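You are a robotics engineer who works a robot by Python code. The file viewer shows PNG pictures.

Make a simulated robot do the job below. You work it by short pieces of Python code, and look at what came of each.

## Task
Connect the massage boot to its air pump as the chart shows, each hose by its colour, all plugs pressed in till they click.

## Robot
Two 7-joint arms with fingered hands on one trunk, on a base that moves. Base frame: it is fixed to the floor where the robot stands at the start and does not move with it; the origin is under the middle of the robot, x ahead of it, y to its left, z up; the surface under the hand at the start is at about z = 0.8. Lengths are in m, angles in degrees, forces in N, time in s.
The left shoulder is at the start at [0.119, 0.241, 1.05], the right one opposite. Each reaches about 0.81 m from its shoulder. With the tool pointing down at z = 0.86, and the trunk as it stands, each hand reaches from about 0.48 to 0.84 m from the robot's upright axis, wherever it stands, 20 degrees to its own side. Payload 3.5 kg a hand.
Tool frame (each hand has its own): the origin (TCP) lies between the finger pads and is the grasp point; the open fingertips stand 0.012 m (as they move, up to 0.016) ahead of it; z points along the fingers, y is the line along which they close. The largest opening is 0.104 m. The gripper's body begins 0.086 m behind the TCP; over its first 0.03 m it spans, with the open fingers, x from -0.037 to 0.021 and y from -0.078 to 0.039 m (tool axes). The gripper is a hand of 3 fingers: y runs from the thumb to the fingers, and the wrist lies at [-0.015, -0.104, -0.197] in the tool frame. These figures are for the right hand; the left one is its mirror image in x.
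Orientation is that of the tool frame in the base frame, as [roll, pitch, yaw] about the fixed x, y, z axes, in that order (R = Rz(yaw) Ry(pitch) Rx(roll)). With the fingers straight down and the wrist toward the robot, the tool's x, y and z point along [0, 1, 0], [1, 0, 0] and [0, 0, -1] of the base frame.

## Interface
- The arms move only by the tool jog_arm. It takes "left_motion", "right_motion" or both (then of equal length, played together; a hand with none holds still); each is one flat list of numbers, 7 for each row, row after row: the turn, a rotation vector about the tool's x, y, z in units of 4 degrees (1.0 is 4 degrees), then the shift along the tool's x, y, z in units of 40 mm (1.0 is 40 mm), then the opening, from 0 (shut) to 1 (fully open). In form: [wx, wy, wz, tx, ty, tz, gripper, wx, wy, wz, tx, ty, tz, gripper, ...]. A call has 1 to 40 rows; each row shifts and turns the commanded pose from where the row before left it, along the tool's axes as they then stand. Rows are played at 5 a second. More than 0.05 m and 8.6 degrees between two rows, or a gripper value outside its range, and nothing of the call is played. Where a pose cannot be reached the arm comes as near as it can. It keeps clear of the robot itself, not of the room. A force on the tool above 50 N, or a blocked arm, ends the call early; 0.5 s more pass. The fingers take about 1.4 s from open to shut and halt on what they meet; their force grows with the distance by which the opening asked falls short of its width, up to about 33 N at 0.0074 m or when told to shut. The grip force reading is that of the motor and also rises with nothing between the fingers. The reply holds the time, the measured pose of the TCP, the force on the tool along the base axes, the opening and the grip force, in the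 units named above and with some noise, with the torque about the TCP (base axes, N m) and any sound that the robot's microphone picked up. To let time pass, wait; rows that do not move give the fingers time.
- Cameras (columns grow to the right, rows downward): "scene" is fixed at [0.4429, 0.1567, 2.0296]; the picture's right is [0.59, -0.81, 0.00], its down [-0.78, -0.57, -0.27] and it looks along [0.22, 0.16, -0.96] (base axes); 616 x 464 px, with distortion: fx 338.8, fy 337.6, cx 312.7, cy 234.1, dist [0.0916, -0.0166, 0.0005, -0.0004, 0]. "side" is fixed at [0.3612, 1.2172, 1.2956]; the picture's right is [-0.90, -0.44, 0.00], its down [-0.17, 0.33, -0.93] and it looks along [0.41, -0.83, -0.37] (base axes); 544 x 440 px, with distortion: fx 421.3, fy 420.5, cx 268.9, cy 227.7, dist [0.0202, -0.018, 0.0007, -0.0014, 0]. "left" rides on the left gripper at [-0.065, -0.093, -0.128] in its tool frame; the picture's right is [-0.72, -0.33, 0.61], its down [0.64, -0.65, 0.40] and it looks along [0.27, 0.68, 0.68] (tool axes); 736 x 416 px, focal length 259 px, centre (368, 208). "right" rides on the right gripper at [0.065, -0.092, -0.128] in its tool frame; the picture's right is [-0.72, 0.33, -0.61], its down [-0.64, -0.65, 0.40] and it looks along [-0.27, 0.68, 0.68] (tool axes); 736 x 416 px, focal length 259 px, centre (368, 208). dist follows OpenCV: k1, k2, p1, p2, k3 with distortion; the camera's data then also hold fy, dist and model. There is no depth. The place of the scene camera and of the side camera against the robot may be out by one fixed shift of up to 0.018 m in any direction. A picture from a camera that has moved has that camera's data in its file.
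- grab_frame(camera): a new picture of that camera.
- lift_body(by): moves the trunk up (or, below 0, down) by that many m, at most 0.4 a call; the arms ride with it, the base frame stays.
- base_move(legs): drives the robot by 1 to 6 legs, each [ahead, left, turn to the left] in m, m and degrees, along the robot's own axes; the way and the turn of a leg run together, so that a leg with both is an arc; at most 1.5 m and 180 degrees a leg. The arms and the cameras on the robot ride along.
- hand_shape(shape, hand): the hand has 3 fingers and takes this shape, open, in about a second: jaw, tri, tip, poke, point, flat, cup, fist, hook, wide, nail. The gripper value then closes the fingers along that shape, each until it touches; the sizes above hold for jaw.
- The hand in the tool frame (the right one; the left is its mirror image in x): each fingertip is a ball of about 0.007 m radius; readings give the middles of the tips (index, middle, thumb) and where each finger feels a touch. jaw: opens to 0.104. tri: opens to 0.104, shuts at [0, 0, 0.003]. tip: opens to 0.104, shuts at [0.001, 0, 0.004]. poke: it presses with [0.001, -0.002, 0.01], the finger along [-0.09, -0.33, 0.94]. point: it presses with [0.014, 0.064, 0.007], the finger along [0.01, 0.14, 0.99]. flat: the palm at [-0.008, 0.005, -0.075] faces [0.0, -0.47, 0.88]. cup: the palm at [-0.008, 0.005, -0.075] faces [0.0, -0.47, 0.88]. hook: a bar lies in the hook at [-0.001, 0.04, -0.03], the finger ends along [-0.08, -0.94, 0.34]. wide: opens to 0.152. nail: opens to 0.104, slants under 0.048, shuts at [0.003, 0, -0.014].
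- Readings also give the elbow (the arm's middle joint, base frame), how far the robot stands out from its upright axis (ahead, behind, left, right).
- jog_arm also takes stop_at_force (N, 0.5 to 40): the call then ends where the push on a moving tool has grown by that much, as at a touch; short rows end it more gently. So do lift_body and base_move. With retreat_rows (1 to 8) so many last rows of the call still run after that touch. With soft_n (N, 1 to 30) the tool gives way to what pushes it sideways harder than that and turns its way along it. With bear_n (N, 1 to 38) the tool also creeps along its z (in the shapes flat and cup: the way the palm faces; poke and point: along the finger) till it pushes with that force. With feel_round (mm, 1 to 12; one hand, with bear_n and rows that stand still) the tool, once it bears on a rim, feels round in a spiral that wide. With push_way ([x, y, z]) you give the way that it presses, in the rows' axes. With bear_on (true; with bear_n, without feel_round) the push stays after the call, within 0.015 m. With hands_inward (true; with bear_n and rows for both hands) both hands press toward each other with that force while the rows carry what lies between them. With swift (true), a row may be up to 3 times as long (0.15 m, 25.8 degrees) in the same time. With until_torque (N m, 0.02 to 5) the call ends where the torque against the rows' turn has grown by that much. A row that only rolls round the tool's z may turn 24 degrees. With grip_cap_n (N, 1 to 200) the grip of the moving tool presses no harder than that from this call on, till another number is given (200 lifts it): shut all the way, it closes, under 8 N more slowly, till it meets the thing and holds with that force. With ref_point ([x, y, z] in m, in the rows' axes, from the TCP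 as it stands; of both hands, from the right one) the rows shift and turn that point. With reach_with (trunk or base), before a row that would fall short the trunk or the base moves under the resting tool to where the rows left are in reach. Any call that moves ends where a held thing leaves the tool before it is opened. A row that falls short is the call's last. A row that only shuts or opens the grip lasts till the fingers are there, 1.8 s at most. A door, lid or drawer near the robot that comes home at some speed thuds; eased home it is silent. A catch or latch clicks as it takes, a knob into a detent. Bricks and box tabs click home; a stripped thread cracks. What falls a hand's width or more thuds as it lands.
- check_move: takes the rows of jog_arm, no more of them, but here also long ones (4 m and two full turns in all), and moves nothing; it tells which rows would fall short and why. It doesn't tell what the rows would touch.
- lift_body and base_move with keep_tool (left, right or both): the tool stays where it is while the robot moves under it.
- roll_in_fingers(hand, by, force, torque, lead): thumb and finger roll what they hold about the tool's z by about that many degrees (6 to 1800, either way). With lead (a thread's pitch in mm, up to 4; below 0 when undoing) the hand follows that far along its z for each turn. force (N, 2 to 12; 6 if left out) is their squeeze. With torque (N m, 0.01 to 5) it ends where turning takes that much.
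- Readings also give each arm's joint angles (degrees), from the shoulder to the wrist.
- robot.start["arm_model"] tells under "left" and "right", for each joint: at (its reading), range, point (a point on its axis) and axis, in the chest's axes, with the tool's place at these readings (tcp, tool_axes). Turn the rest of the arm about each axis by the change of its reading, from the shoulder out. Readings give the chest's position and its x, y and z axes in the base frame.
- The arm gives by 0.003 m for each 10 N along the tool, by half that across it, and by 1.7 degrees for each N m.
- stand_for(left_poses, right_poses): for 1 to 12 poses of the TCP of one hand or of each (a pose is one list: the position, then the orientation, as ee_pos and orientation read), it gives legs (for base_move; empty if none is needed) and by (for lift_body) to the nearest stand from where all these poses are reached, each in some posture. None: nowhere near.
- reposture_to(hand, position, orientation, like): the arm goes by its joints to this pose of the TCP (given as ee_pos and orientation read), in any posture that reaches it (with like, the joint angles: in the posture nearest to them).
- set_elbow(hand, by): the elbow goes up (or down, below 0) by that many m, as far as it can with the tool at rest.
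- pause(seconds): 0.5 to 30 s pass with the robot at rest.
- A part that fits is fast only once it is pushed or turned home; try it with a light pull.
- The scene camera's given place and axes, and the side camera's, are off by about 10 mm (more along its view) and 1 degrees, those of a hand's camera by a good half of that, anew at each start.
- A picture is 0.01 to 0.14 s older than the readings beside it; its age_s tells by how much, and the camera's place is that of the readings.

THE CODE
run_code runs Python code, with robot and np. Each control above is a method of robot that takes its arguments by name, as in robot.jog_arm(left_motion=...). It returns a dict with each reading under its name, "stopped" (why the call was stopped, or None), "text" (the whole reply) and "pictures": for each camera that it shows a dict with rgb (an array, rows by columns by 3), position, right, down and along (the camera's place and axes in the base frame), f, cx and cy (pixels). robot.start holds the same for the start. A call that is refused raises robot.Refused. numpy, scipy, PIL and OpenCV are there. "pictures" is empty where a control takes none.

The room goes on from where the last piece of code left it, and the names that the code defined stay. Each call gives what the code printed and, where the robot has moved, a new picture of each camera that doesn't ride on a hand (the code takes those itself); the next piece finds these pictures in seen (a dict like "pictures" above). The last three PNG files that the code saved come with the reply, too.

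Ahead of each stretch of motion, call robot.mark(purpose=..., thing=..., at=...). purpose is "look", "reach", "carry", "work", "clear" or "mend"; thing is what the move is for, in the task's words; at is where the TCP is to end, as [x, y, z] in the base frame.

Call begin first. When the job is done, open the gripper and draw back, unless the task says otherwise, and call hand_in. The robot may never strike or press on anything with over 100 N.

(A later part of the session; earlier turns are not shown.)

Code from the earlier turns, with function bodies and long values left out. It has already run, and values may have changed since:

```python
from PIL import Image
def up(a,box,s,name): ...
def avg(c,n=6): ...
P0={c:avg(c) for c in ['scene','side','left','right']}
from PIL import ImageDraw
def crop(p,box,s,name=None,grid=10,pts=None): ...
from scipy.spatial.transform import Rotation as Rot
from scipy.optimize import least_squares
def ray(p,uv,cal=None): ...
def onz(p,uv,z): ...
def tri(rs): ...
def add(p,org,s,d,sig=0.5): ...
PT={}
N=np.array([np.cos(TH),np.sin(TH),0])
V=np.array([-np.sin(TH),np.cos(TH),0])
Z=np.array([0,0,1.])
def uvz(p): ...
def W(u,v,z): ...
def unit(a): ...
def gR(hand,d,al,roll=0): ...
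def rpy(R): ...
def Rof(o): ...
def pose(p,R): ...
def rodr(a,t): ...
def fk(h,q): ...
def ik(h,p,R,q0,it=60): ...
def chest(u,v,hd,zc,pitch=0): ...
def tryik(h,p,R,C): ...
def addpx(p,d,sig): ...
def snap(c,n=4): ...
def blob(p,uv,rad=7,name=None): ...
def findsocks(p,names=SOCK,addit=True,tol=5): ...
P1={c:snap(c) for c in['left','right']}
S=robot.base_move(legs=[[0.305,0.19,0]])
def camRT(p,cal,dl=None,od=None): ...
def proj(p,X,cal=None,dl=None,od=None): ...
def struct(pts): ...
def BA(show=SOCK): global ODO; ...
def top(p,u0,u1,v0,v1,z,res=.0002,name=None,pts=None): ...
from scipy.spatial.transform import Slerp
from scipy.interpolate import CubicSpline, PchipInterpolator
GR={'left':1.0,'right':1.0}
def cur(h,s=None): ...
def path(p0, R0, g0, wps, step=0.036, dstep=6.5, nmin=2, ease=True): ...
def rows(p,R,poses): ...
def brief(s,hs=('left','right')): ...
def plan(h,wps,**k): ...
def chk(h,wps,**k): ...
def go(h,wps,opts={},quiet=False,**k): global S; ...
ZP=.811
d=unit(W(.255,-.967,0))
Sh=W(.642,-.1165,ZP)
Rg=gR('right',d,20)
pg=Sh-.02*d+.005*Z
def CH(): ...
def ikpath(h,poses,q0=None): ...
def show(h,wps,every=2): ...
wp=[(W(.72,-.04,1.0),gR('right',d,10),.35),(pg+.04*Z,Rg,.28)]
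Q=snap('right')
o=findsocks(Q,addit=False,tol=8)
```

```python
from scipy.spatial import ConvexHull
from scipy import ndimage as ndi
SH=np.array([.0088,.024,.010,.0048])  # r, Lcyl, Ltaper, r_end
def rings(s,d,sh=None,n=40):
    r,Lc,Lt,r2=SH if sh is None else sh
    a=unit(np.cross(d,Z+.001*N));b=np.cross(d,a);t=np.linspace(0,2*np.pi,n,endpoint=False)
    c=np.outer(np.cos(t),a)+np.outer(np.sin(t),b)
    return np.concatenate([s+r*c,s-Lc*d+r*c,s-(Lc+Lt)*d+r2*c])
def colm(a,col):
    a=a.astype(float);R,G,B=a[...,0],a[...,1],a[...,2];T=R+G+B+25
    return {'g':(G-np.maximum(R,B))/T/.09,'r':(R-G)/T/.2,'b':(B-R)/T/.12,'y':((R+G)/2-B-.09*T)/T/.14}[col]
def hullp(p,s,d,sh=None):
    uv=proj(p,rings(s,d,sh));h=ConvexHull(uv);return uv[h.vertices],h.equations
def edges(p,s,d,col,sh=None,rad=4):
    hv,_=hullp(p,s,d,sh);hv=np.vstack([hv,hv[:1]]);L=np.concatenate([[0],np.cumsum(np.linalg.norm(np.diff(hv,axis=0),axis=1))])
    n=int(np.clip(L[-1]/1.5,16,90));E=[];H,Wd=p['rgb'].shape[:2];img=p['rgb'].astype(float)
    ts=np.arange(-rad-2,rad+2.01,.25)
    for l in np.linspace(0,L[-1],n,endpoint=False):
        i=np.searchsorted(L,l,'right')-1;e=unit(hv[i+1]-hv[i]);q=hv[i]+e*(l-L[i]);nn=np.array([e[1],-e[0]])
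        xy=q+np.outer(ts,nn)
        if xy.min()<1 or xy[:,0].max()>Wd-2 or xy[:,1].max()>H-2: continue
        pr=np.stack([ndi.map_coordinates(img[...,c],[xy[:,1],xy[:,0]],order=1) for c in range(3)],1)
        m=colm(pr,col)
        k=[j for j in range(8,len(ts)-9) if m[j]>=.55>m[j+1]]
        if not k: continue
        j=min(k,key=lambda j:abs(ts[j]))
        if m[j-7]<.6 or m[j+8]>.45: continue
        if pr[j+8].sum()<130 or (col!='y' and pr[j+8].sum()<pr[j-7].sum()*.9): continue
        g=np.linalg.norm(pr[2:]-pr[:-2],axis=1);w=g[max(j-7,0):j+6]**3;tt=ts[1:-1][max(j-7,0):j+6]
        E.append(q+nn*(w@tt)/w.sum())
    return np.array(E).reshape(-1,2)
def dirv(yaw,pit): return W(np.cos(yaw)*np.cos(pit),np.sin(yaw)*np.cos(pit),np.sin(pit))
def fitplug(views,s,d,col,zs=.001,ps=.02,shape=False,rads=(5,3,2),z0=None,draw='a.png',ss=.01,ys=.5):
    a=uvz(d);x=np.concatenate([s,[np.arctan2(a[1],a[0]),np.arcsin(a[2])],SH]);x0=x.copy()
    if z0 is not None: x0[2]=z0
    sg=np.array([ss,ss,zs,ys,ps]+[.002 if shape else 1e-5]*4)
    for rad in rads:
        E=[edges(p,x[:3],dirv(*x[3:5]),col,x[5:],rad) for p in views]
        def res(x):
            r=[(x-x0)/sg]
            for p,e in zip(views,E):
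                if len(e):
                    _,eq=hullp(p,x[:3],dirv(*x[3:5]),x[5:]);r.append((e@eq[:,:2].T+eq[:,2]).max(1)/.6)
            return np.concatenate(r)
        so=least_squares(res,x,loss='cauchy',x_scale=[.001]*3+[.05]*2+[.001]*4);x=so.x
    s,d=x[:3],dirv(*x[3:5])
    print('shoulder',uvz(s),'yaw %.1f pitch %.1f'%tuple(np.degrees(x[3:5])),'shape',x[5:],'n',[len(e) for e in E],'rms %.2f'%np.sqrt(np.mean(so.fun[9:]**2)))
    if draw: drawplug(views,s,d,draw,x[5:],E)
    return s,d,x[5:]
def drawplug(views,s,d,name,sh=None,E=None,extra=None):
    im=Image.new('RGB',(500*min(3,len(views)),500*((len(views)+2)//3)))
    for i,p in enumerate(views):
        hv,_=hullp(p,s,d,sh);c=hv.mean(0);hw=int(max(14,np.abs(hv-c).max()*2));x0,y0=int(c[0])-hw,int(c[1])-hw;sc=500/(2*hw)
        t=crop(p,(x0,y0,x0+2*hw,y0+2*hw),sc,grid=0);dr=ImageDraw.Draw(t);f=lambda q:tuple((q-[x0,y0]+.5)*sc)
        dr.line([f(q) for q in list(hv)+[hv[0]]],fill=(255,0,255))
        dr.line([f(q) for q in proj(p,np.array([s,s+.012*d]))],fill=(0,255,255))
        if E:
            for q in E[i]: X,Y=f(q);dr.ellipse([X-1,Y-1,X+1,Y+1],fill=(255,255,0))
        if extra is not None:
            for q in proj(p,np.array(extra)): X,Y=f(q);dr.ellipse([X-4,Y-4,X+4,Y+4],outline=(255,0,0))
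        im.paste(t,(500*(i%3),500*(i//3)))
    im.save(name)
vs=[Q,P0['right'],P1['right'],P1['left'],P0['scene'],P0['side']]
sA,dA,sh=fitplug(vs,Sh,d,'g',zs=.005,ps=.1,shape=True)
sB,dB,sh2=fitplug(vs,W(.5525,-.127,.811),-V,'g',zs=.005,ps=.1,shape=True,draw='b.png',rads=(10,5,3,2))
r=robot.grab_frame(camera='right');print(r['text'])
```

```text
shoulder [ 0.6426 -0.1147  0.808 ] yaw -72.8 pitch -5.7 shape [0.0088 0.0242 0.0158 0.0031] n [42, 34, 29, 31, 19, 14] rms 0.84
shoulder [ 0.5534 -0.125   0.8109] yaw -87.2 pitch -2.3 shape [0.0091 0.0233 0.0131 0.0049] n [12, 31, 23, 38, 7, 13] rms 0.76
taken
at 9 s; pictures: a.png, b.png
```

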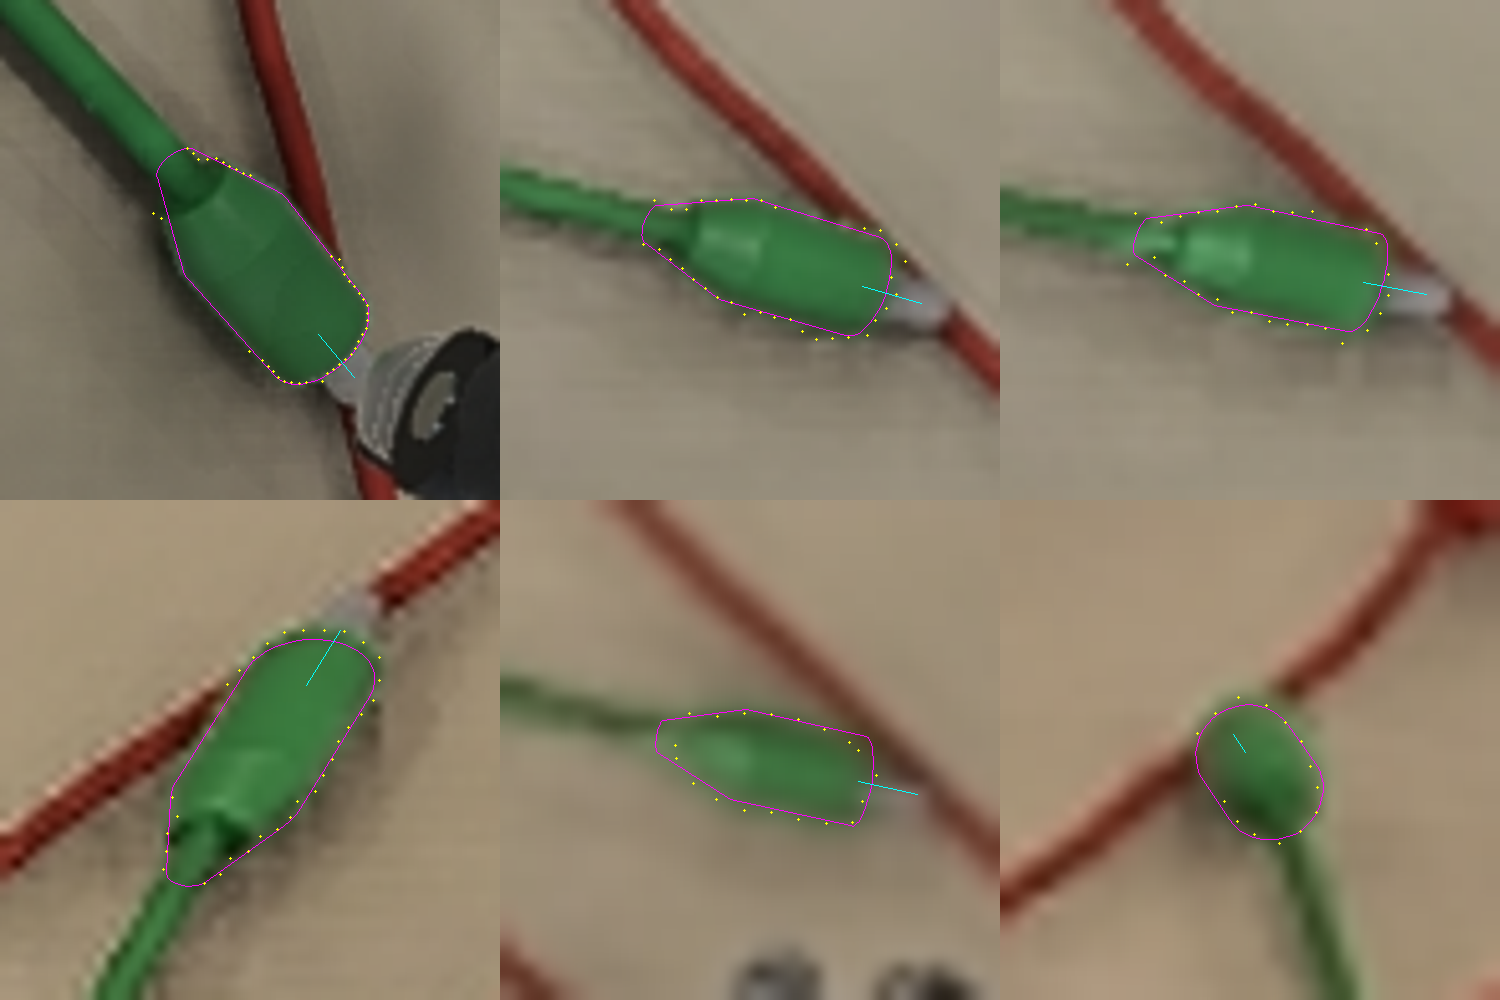

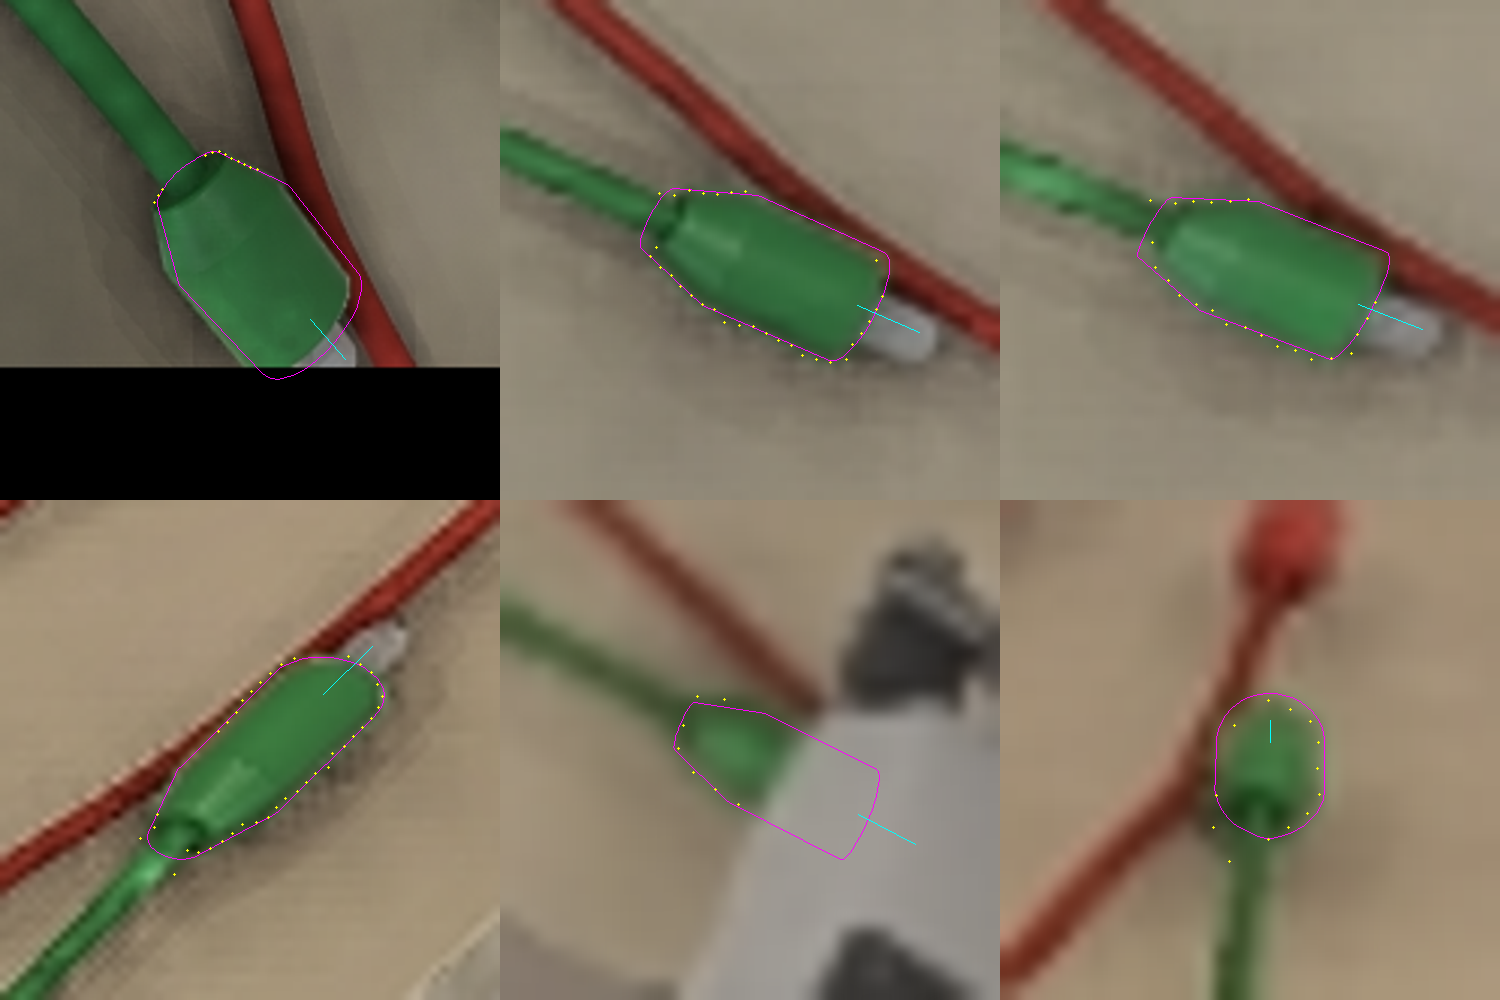

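```python
SH=np.array([.009,.024,.009,.0054])
def edges(p,s,d,col,sh=None,rad=4):
    hv,_=hullp(p,s,d,sh);hv=np.vstack([hv,hv[:1]]);L=np.concatenate([[0],np.cumsum(np.linalg.norm(np.diff(hv,axis=0),axis=1))])
    n=int(np.clip(L[-1]/1.5,16,90));E=[];H,Wd=p['rgb'].shape[:2];img=p['rgb'].astype(float)
    ts=np.arange(-rad-2,rad+2.01,.25)
    for l in np.linspace(0,L[-1],n,endpoint=False):
        i=np.searchsorted(L,l,'right')-1;e=unit(hv[i+1]-hv[i]);q=hv[i]+e*(l-L[i]);nn=np.array([e[1],-e[0]])
        xy=q+np.outer(ts,nn)
        if xy.min()<1 or xy[:,0].max()>Wd-2 or xy[:,1].max()>H-2: continue
        pr=np.stack([ndi.map_coordinates(img[...,c],[xy[:,1],xy[:,0]],order=1) for c in range(3)],1)
        if 'occ' in p and ndi.map_coordinates(p['occ'].astype(float),[[q[1]],[q[0]]],order=0)[0]>0: continue
        m=colm(pr,col)
        k=[j for j in range(8,len(ts)-9) if m[j]>=.6>m[j+1]]
        if not k: continue
        j=min(k,key=lambda j:abs(ts[j]))
        if m[j-7]<.7 or m[j+8]>.45: continue
        g=np.linalg.norm(pr[2:]-pr[:-2],axis=1);w=g[max(j-8,0):j+5]**3;tt=ts[1:-1][max(j-8,0):j+5]
        E.append(q+nn*(w@tt)/w.sum())
    return np.array(E).reshape(-1,2)
findsocks(Q,tol=8);BA(['p4'])
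sA,dA,sh=fitplug(vs[:4],Sh,d,'g',zs=.005,ps=.01)
sB,dB,sh2=fitplug(vs[:4],W(.5525,-.125,.810),-V,'g',zs=.005,ps=.01,draw='b.png',rads=(10,5,3,2))
for z in (.808,.809,.810,.811):
    fitplug([Q],sA,unit(dA*[1,1,0]),'g',zs=1e-5,ps=.001,z0=z,draw=None)
print({k:v for k,v in robot.grab_frame(camera='right').items() if k!='pictures'})
```

```text
right p4 [556.8  30.5] off [-2.1 -0.7] area 66 dep 0.31
p4 [ 0.9519 -0.0067  1.0112] [0.0016 0.0013 0.0015] maxres 0.2
scene [ 0.3143 -0.1414 -0.9169] [-0.0014 -0.0114 -0.016 ] [0.0071 0.0091 0.0038]
side [ 0.1137  0.4677 -0.3208] [ 0.0003 -0.0062  0.0004] [0.0041 0.0034 0.003 ]
left [-0.0887 -0.447  -0.0812] [-0.0002 -0.0021  0.0108] [0.0012 0.0013 0.0018]
right [-0.1098  0.3049 -0.6078] [ 0.0026  0.001  -0.0002] [0.0012 0.0012 0.0017]
odo [ 0.0002 -0.0008  0.0012] rms 0.44792552275321135
shoulder [ 0.6406 -0.1144  0.8113] yaw -75.8 pitch -0.3 shape [0.009  0.024  0.009  0.0054] n [78, 36, 28, 37] rms 0.70
shoulder [ 0.5523 -0.1244  0.8108] yaw -89.9 pitch 0.4 shape [0.009  0.024  0.009  0.0054] n [70, 41, 31, 47] rms 0.70
shoulder [ 0.6413 -0.1148  0.8106] yaw -75.8 pitch 0.0 shape [0.009  0.024  0.009  0.0054] n [78] rms 0.61
shoulder [ 0.6414 -0.1149  0.8104] yaw -75.8 pitch 0.0 shape [0.009  0.024  0.009  0.0054] n [78] rms 0.61
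shoulder [ 0.6417 -0.1151  0.81  ] yaw -75.9 pitch 0.0 shape [0.009  0.024  0.009  0.0054] n [77] rms 0.62
shoulder [ 0.641  -0.1146  0.811 ] yaw -75.7 pitch -0.0 shape [0.009  0.024  0.009  0.0054] n [78] rms 0.62
{'stopped': None, 'text': 'taken', 'taken': ''}
at 9 s; pictures: a.png, b.png
```

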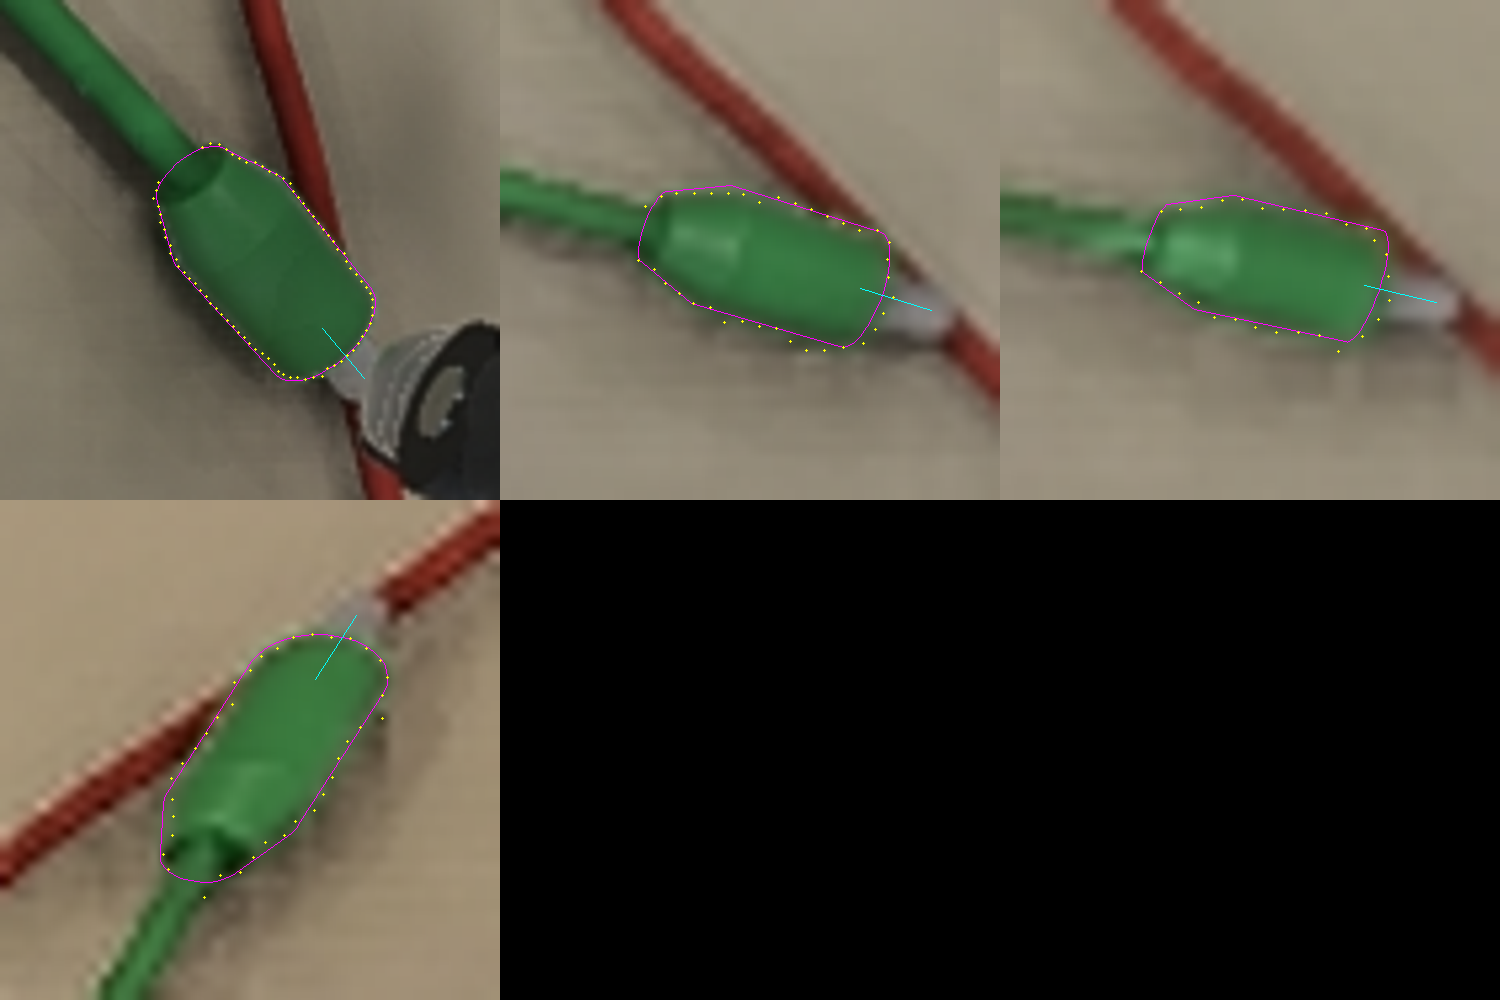

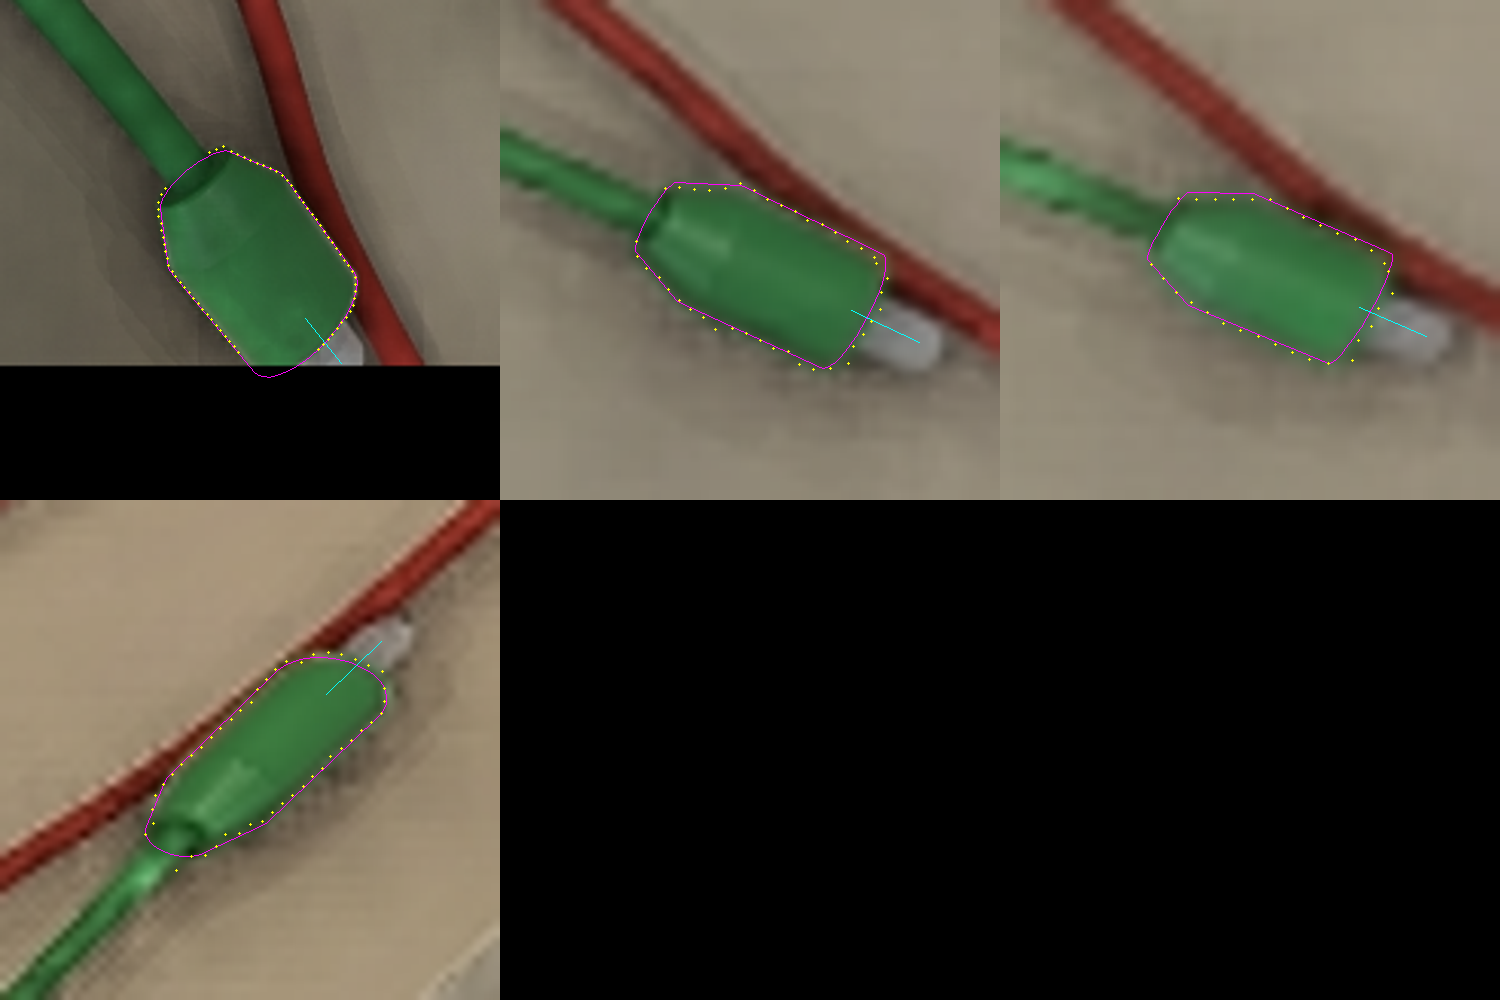

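```python
def tipsW(h,s=None):
    s=s or S;p,R=cur(h,s);return np.array([p+R@np.array(f) for f in s[h+'_fingertips']])
Q2=snap('right')
crop(Q2,(270,150,450,340),5,'a.png',pts=proj(Q2,tipsW('right')))
print(S['text'])
```

```text
clock: 9.4
left_ee_pos: [0.661, 0.5882, 1.1968]
left_orientation: [179.9, 0.1, 90.3]
left_contact_force: [0.2, -0.2, 0.0]
left_ft_torque: [0.0, 0.01, -0.03]
left_grip_width: 0.1039
left_grasp_force: 0.1
left_shape: jaw
left_fingertips: [[-0.0053, 0.0581, 0.0031], [0.0113, 0.0596, 0.0043], [-0.0008, -0.059, 0.0025]]
left_joint angles: [15.8, 77.4, 32.6, 129.9, 84.6, -101.2, 33.2]
left_elbow: [0.3921, 0.7292, 1.207]
right_ee_pos: [0.6462, -0.004, 0.8569]
right_orientation: [179.8, 20.0, 113.0]
right_contact_force: [0.7, 0.1, 0.4]
right_ft_torque: [0.0, -0.01, -0.01]
right_grip_width: 0.0355
right_grasp_force: 0.1
right_shape: jaw
right_fingertips: [[0.0063, 0.0344, 0.004], [-0.0111, 0.0218, 0.0038], [0.0001, -0.0235, 0.0033]]
right_joint angles: [59.8, 50.8, -106.3, 137.0, 0.2, -86.0, 70.2]
right_elbow: [0.5301, -0.2651, 1.1182]
right joints allow a turn about the tool's z of: [90.0, -280.0]
trunk travel left (down, up): [-0.347, 0.407]
robot x, y, heading: [0.3063, 0.192, 0.2]
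stands out: [0.432, 0.24, 0.609, 0.524]
chest position: [0.3397, 0.19, 1.2514]
chest axes: [[0.9956, 0.0032, -0.0937], [-0.0032, 1.0, 0.0], [0.0937, 0.0004, 0.9956]]
at 9 s; pictures: a.png
```

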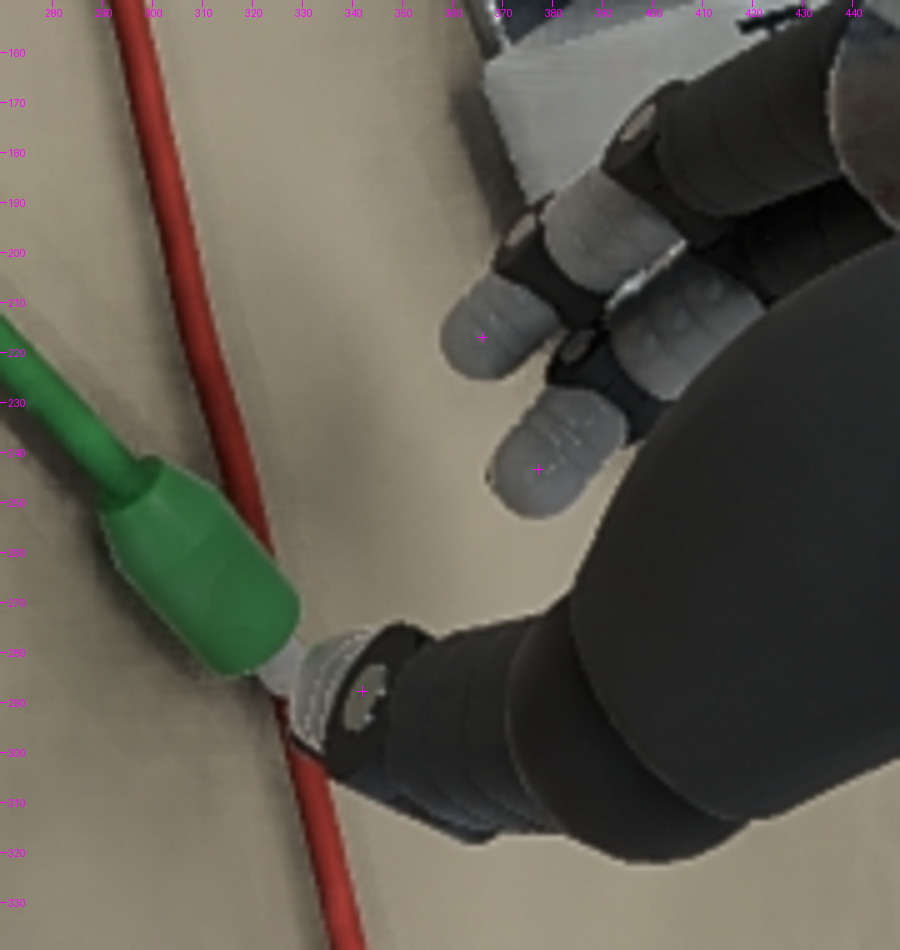

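```python
AL=16
sA=W(.641,-.1146,.811);dA=dirv(np.radians(-75.8),0)
Rg=gR('right',dA,AL);pg=sA-.0198*dA+.005*Z
go('right',[(pg+.009*Z,Rg,.24)],step=.012)
print([uvz(t) for t in tipsW('right')])
Q=snap('right');crop(Q,(270,150,450,340),5,'a.png',pts=proj(Q,tipsW('right')))
```

```text
t 10.8 stopped None
right uvz [ 0.6359 -0.0945  0.8253] rpy [-179.9, 15.9, 112.7] F(uvz) [-0.5 -0.3 -0.5] w 0.0272 gf 0.1 
   tips [[0.0062, 0.0199, 0.004], [-0.0105, 0.0202, 0.0045], [0.0002, -0.0195, 0.0032]] q [57.3, 51.2, -107.8, 131.8, -2.2, -78.2, 74.1] elbow [ 0.4788 -0.3381  1.114 ]
  > right joints allow a turn about the tool's z of: [100.0, -80.0]
   err [-0.0002  0.0009  0.0003] [0.06 0.13 0.12]
[array([ 0.654 , -0.0849,  0.8197]), array([ 0.6583, -0.1005,  0.8238]), array([ 0.6172, -0.1   ,  0.8222])]
at 11 s; pictures: scene, side, a.png
```

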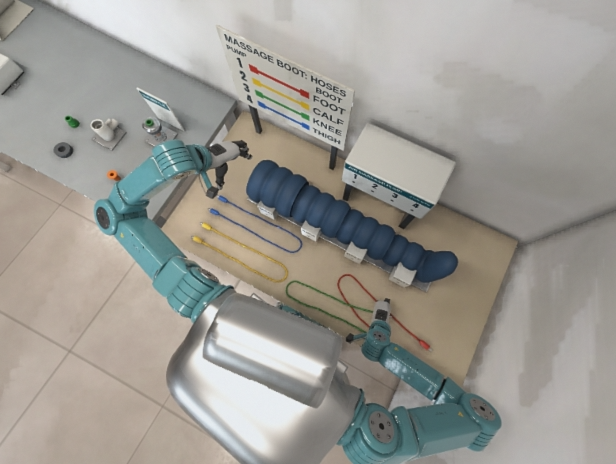

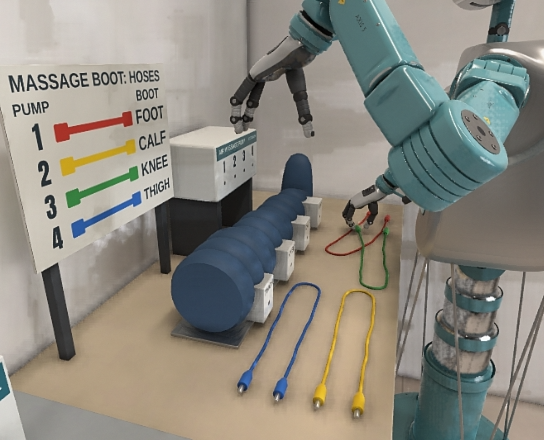

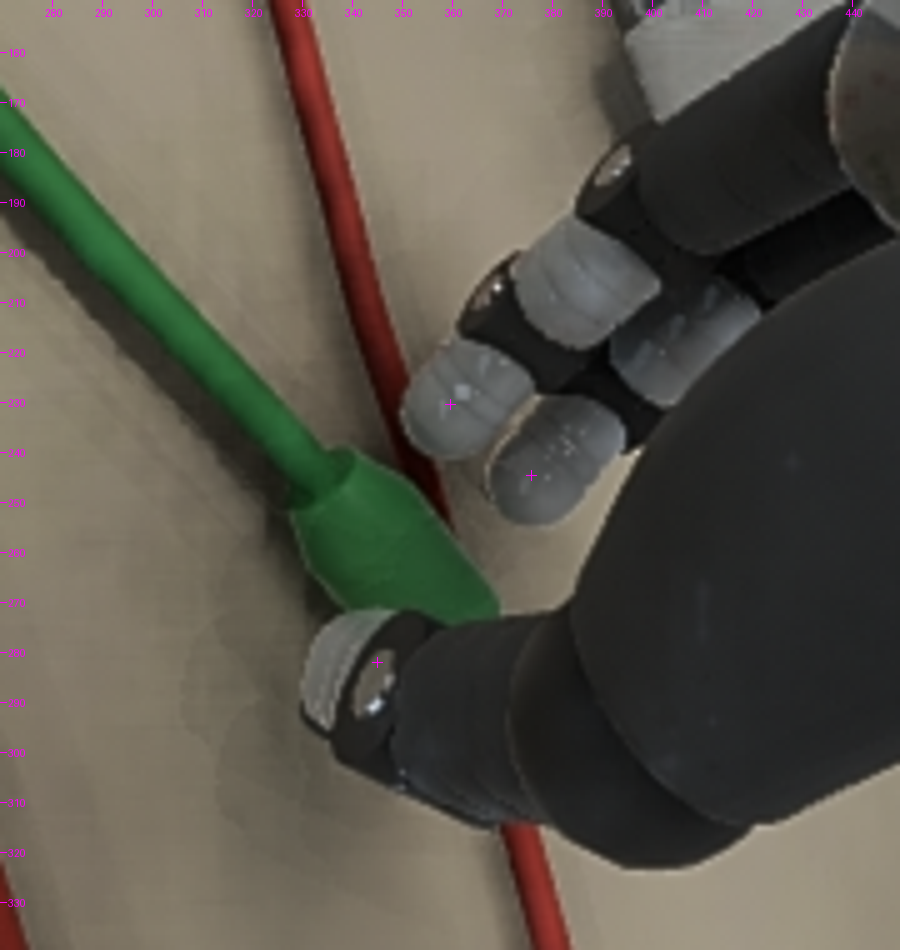

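```python
go('right',[(pg-.0015*Rg[:,1],Rg,.24)],step=.005,opts=dict(stop_at_force=5))
def grip(h,g,n=1,**o):
    global S
    S=robot.jog_arm(**{h+'_motion':[0,0,0,0,0,0,g]*n},**o);GR[h]=g;brief(S,[h])
if not S['stopped']:
    grip('right',0.)
print([uvz(t) for t in tipsW('right')])
Q=snap('right');crop(Q,(270,150,450,340),5,'a.png',pts=proj(Q,tipsW('right')))
```

```text
t 12.0 stopped None
right uvz [ 0.6343 -0.0961  0.8157] rpy [-179.9, 16.0, 112.7] F(uvz) [-0.7 -0.3  0.4] w 0.0272 gf 0.0 
   tips [[0.0062, 0.0199, 0.004], [-0.0105, 0.0202, 0.0045], [0.0002, -0.0195, 0.0032]] q [56.2, 50.9, -108.1, 130.2, -3.6, -77.1, 74.7] elbow [ 0.4778 -0.3394  1.1092]
  > right joints allow a turn about the tool's z of: [50.0, -70.0]
   err [-0.0004 -0.0004 -0.0003] [-0.04  0.09  0.12]
t 13.1 stopped None
right uvz [ 0.6341 -0.0961  0.8159] rpy [-179.9, 16.0, 112.7] F(uvz) [ 0.3 -0.   0.1] w 0.0149 gf 22.7 
   tips [[0.0064, 0.0122, 0.0038], [-0.0109, 0.009, 0.0044], [0.0001, -0.0184, 0.0035]] q [56.2, 50.9, -108.1, 130.3, -3.6, -77.2, 74.7] elbow [ 0.4778 -0.3394  1.1092]
  > left_mean force: [0.11, 0.29, 0.01]
  > right_mean force: [-0.02, 0.2, 0.17]
  > right_touch: [-, [-0.0104, 0.0045, 0.0063], [0.0008, -0.0116, 0.0056]]
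  > right joints allow a turn about the tool's z of: [50.0, -70.0]
[array([ 0.6446, -0.0881,  0.8105]), array([ 0.6457, -0.1052,  0.8147]), array([ 0.6164, -0.1015,  0.8125])]
at 13 s; pictures: scene, side, a.png
```

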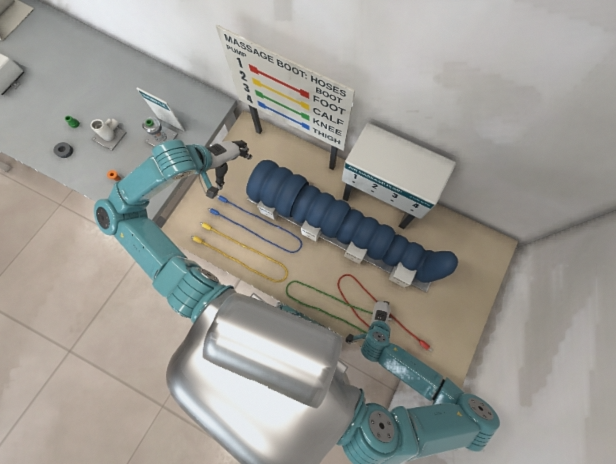

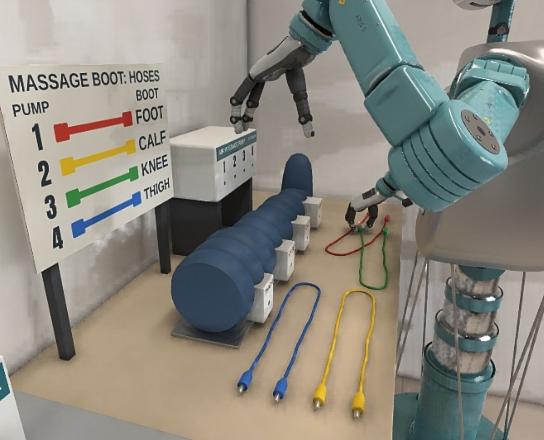

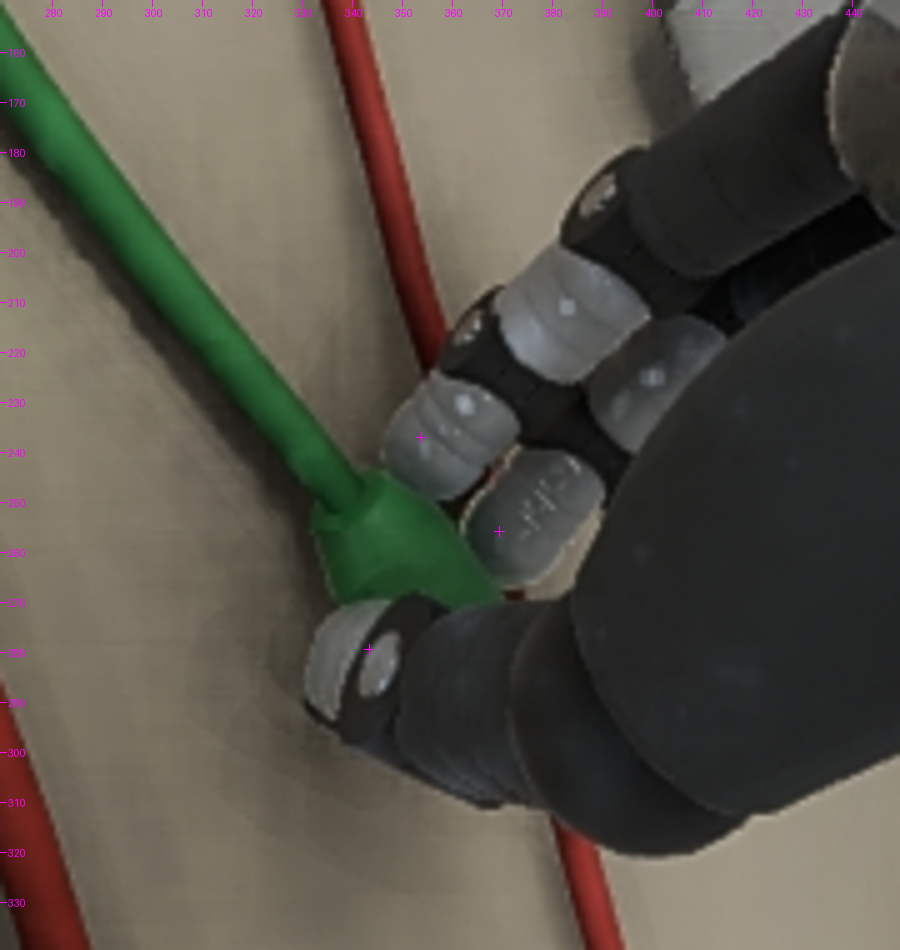

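```python
def fitplug(views,s,d,col,zs=.001,ps=.02,rads=(5,3,2),z0=None,draw='a.png',ss=.01,ys=.5,ext=None,verbose=True,extra=None):
    a=uvz(d);x=np.concatenate([s,[np.arctan2(a[1],a[0]),np.arcsin(a[2])]]);x0=x.copy()
    if z0 is not None: x0[2]=z0
    sg=np.array([ss,ss,zs,ys,ps])
    for rad in rads:
        E=[edges(p,x[:3],dirv(*x[3:5]),col,None,rad) for p in views]
        def res(x):
            r=[(x-x0)/sg]
            for p,e in zip(views,E):
                if len(e):
                    _,eq=hullp(p,x[:3],dirv(*x[3:5]));t=(e@eq[:,:2].T+eq[:,2]).max(1)/.6
                    r.append(np.sign(t)*np.sqrt(np.log1p(t*t))*.7)
            if ext: r.append(ext(x[:3],dirv(*x[3:5])))
            return np.concatenate(r)
        so=least_squares(res,x,x_scale=[.001]*3+[.05]*2);x=so.x
    s,d=x[:3],dirv(*x[3:5]);sd=np.sqrt(np.diag(np.linalg.inv(so.jac.T@so.jac)))
    if verbose: print('shoulder',uvz(s),'yaw %.1f pitch %.1f'%tuple(np.degrees(x[3:5])),'sd',sd[:3],np.round(np.degrees(sd[3:]),1),'n',[len(e) for e in E],'rms %.2f'%np.sqrt(np.mean(so.fun[5:]**2)))
    if draw: drawplug(views,s,d,draw,None,E,extra)
    return s,d
def occmask(p):
    a=p['rgb'].astype(float);mx=a.max(2);mn=a.min(2)
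    neutral=((mx-mn)<.07*mx+3)
    neutral=ndi.binary_opening(neutral,iterations=2)
    p['occ']=ndi.binary_dilation(neutral,iterations=3);return p
occmask(Q)
print(S['right_touch'])
s1,d1=fitplug([Q],sA-.004*Rg[:,1],dA,'g',zs=.001,ps=.1,z0=.811,rads=(6,4,3,2))
p,R=cur('right');print('tool',R.T@(s1-p),R.T@d1)
def prof(s,d,x):
    ax=(s-x)@d;rad=np.linalg.norm(x-s+ax*d);return ax,rad
print([prof(s1,d1,t) for t in tipsW('right')])
crop(Q['occ'].astype(np.uint8)[...,None]*np.array([60,0,0],np.uint8)+Q['rgb']//2,(270,150,450,340),4,'b.png')
```

```text
[None, [-0.0104, 0.0045, 0.0063], [0.0008, -0.0116, 0.0056]]
shoulder [ 0.6343 -0.1177  0.811 ] yaw -75.7 pitch -0.2 sd [0.0014 0.0012 0.001 ] [3.8 4.2] n [30] rms 0.40
tool [-0.0188 -0.0051  0.0105] [-0.9604 -0.0009  0.2785]
[(np.float64(0.02612505809891209), np.float64(0.017257579219227607)), (np.float64(0.009339566303808711), np.float64(0.014535856376574015)), (np.float64(0.020131768629621235), np.float64(0.013428297260595766))]
at 13 s; pictures: a.png, b.png
```

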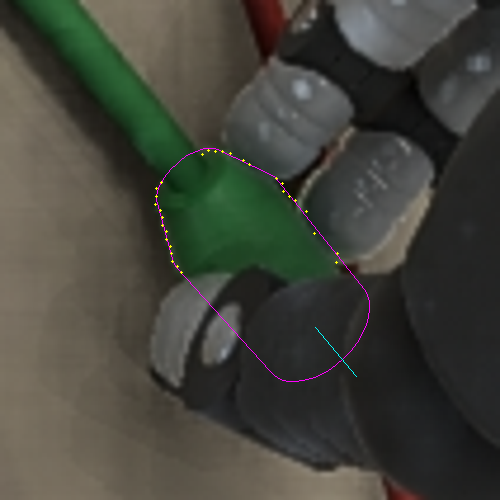

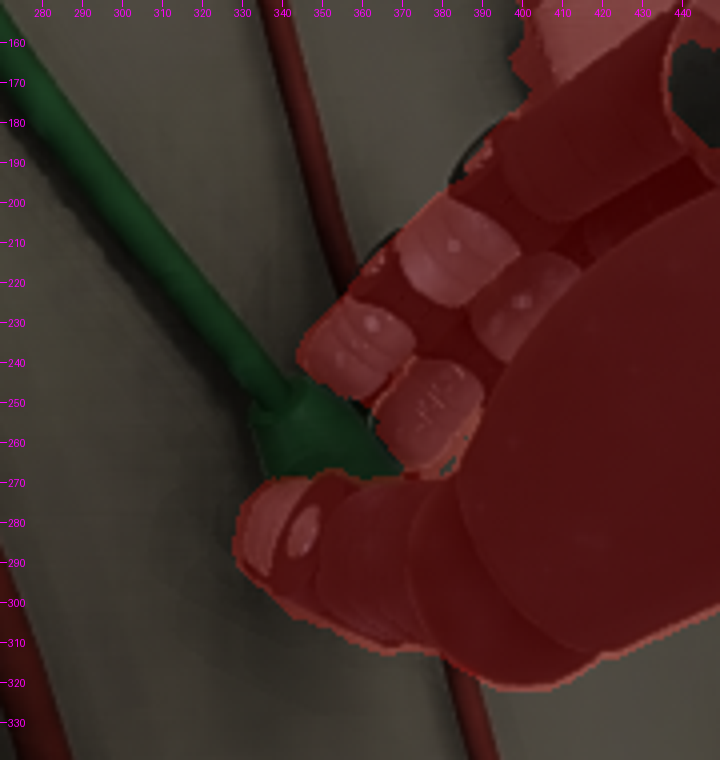

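```python
HOLD={'right':(R.T@(s1-p),R.T@d1)}
def tcpfor(h,sh,R): return sh-R@HOLD[h][0]
NB=unit(np.cross(PT['thigh']-PT['foot'],Z));NP=unit(np.cross(PT['p1']-PT['p4'],Z));print(uvz(NB),uvz(NP))
Ri=gR('right',NB,AL)
pin=tcpfor('right',PT['knee'],Ri);print(uvz(pin))
robot.mark(purpose='carry',thing='green hose plug to KNEE socket',at=[float(a) for a in pin])
def yawR(h,yaw,al=None): return gR(h,dirv(np.radians(yaw),0),AL if al is None else al)
wp=[(p+.035*Z,R,0),(W(.665,-.03,.91),yawR('right',-62),0),(W(.68,.12,.93),yawR('right',-30),0)]
wp2=[(W(.675,.24,.89),yawR('right',-5),0),(pin-.05*NB+.004*Z,Ri,0)]
show('right',wp+wp2,3);chk('right',wp+wp2)
```

```text
[ 1.     0.005 -0.   ] [ 1.      0.0039 -0.    ]
[0.7343 0.2725 0.8485]
1 [ 0.6341 -0.0961  0.8284] [ 44.  53. -93. 132.  -3. -78.  65.] e 0.000 m 12 elbow [ 0.4442 -0.3427  1.0915]
4 [ 0.6587 -0.0506  0.9016] [ 47.  48. -80. 140.  10. -84.  48.] e 0.000 m 4 elbow [ 0.4704 -0.3268  1.0863]
7 [0.6733 0.039  0.9239] [ 57.  35. -85. 135.  20. -82.  39.] e 0.000 m 9 elbow [ 0.5353 -0.2795  1.0893]
10 [0.6804 0.1312 0.9295] [ 62.  21. -87. 125.  29. -73.  26.] e 0.000 m 19 elbow [ 0.5802 -0.2206  1.0937]
13 [0.6739 0.2257 0.8983] [ 59.   8. -87. 108.  35. -63.   5.] e 0.000 m 31 elbow [ 0.5885 -0.1491  1.0704]
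16 [0.6843 0.2722 0.8525] [ 52.  -1. -85.  90.  39. -55. -14.] e 0.000 m 22 elbow [ 0.5726 -0.1028  1.0459]
16 rows; every row is in reach
right fingertips at the last pose, as now bent (base frame): [[0.631, 0.38, 0.847], [0.648, 0.381, 0.852], [0.641, 0.35, 0.85]]
at 13 s; pictures: scene, side
```

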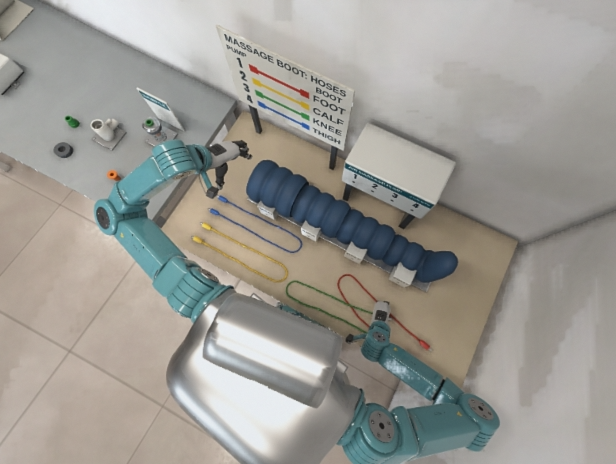

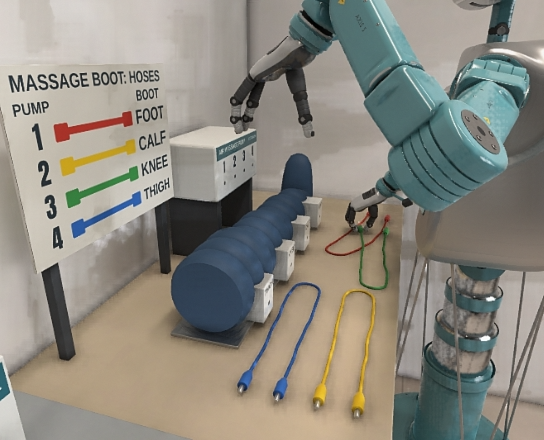

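```python
go('right',wp,step=.028)
Q=snap('right');o=findsocks(Q,tol=8)
crop(Q,(0,0,736,416),2,'a.png',grid=20,pts=list(o.values()))
QS_=snap('side');crop(QS_,(240,90,440,340),5,'b.png',pts=proj(QS_,tipsW('right')))
```

```text
t 16.3 stopped None
right uvz [0.6796 0.1198 0.9296] rpy [-179.8, 15.9, 158.4] F(uvz) [-0.1  0.5  0.5] w 0.0086 gf 32.8 
   tips [[0.0064, 0.0101, 0.0036], [-0.0105, 0.0094, 0.0032], [0.0009, -0.0128, 0.0029]] q [77.6, 22.1, -101.5, 126.3, 29.6, -67.1, 42.3] elbow [ 0.6085 -0.225   1.1558]
  > right_touch: [[0.0055, 0.0067, 0.004], [-0.009, 0.0057, 0.0091], [0.0013, -0.0089, 0.0039]]
  > right joints allow a turn about the tool's z of: [30.0, -220.0]
   err [-0.0004 -0.0002 -0.0004] [-0.14  0.16 -0.  ]
right thigh [355.6  55.2] off [0.4 1.3] area 12 dep 0.39
right knee [349.4 157.3] off [0.6 1.3] area 24 dep 0.33
right calf [340.2 310.4] off [0.9 1.5] area 50 dep 0.26
at 16 s; pictures: scene, side, a.png, b.png
```

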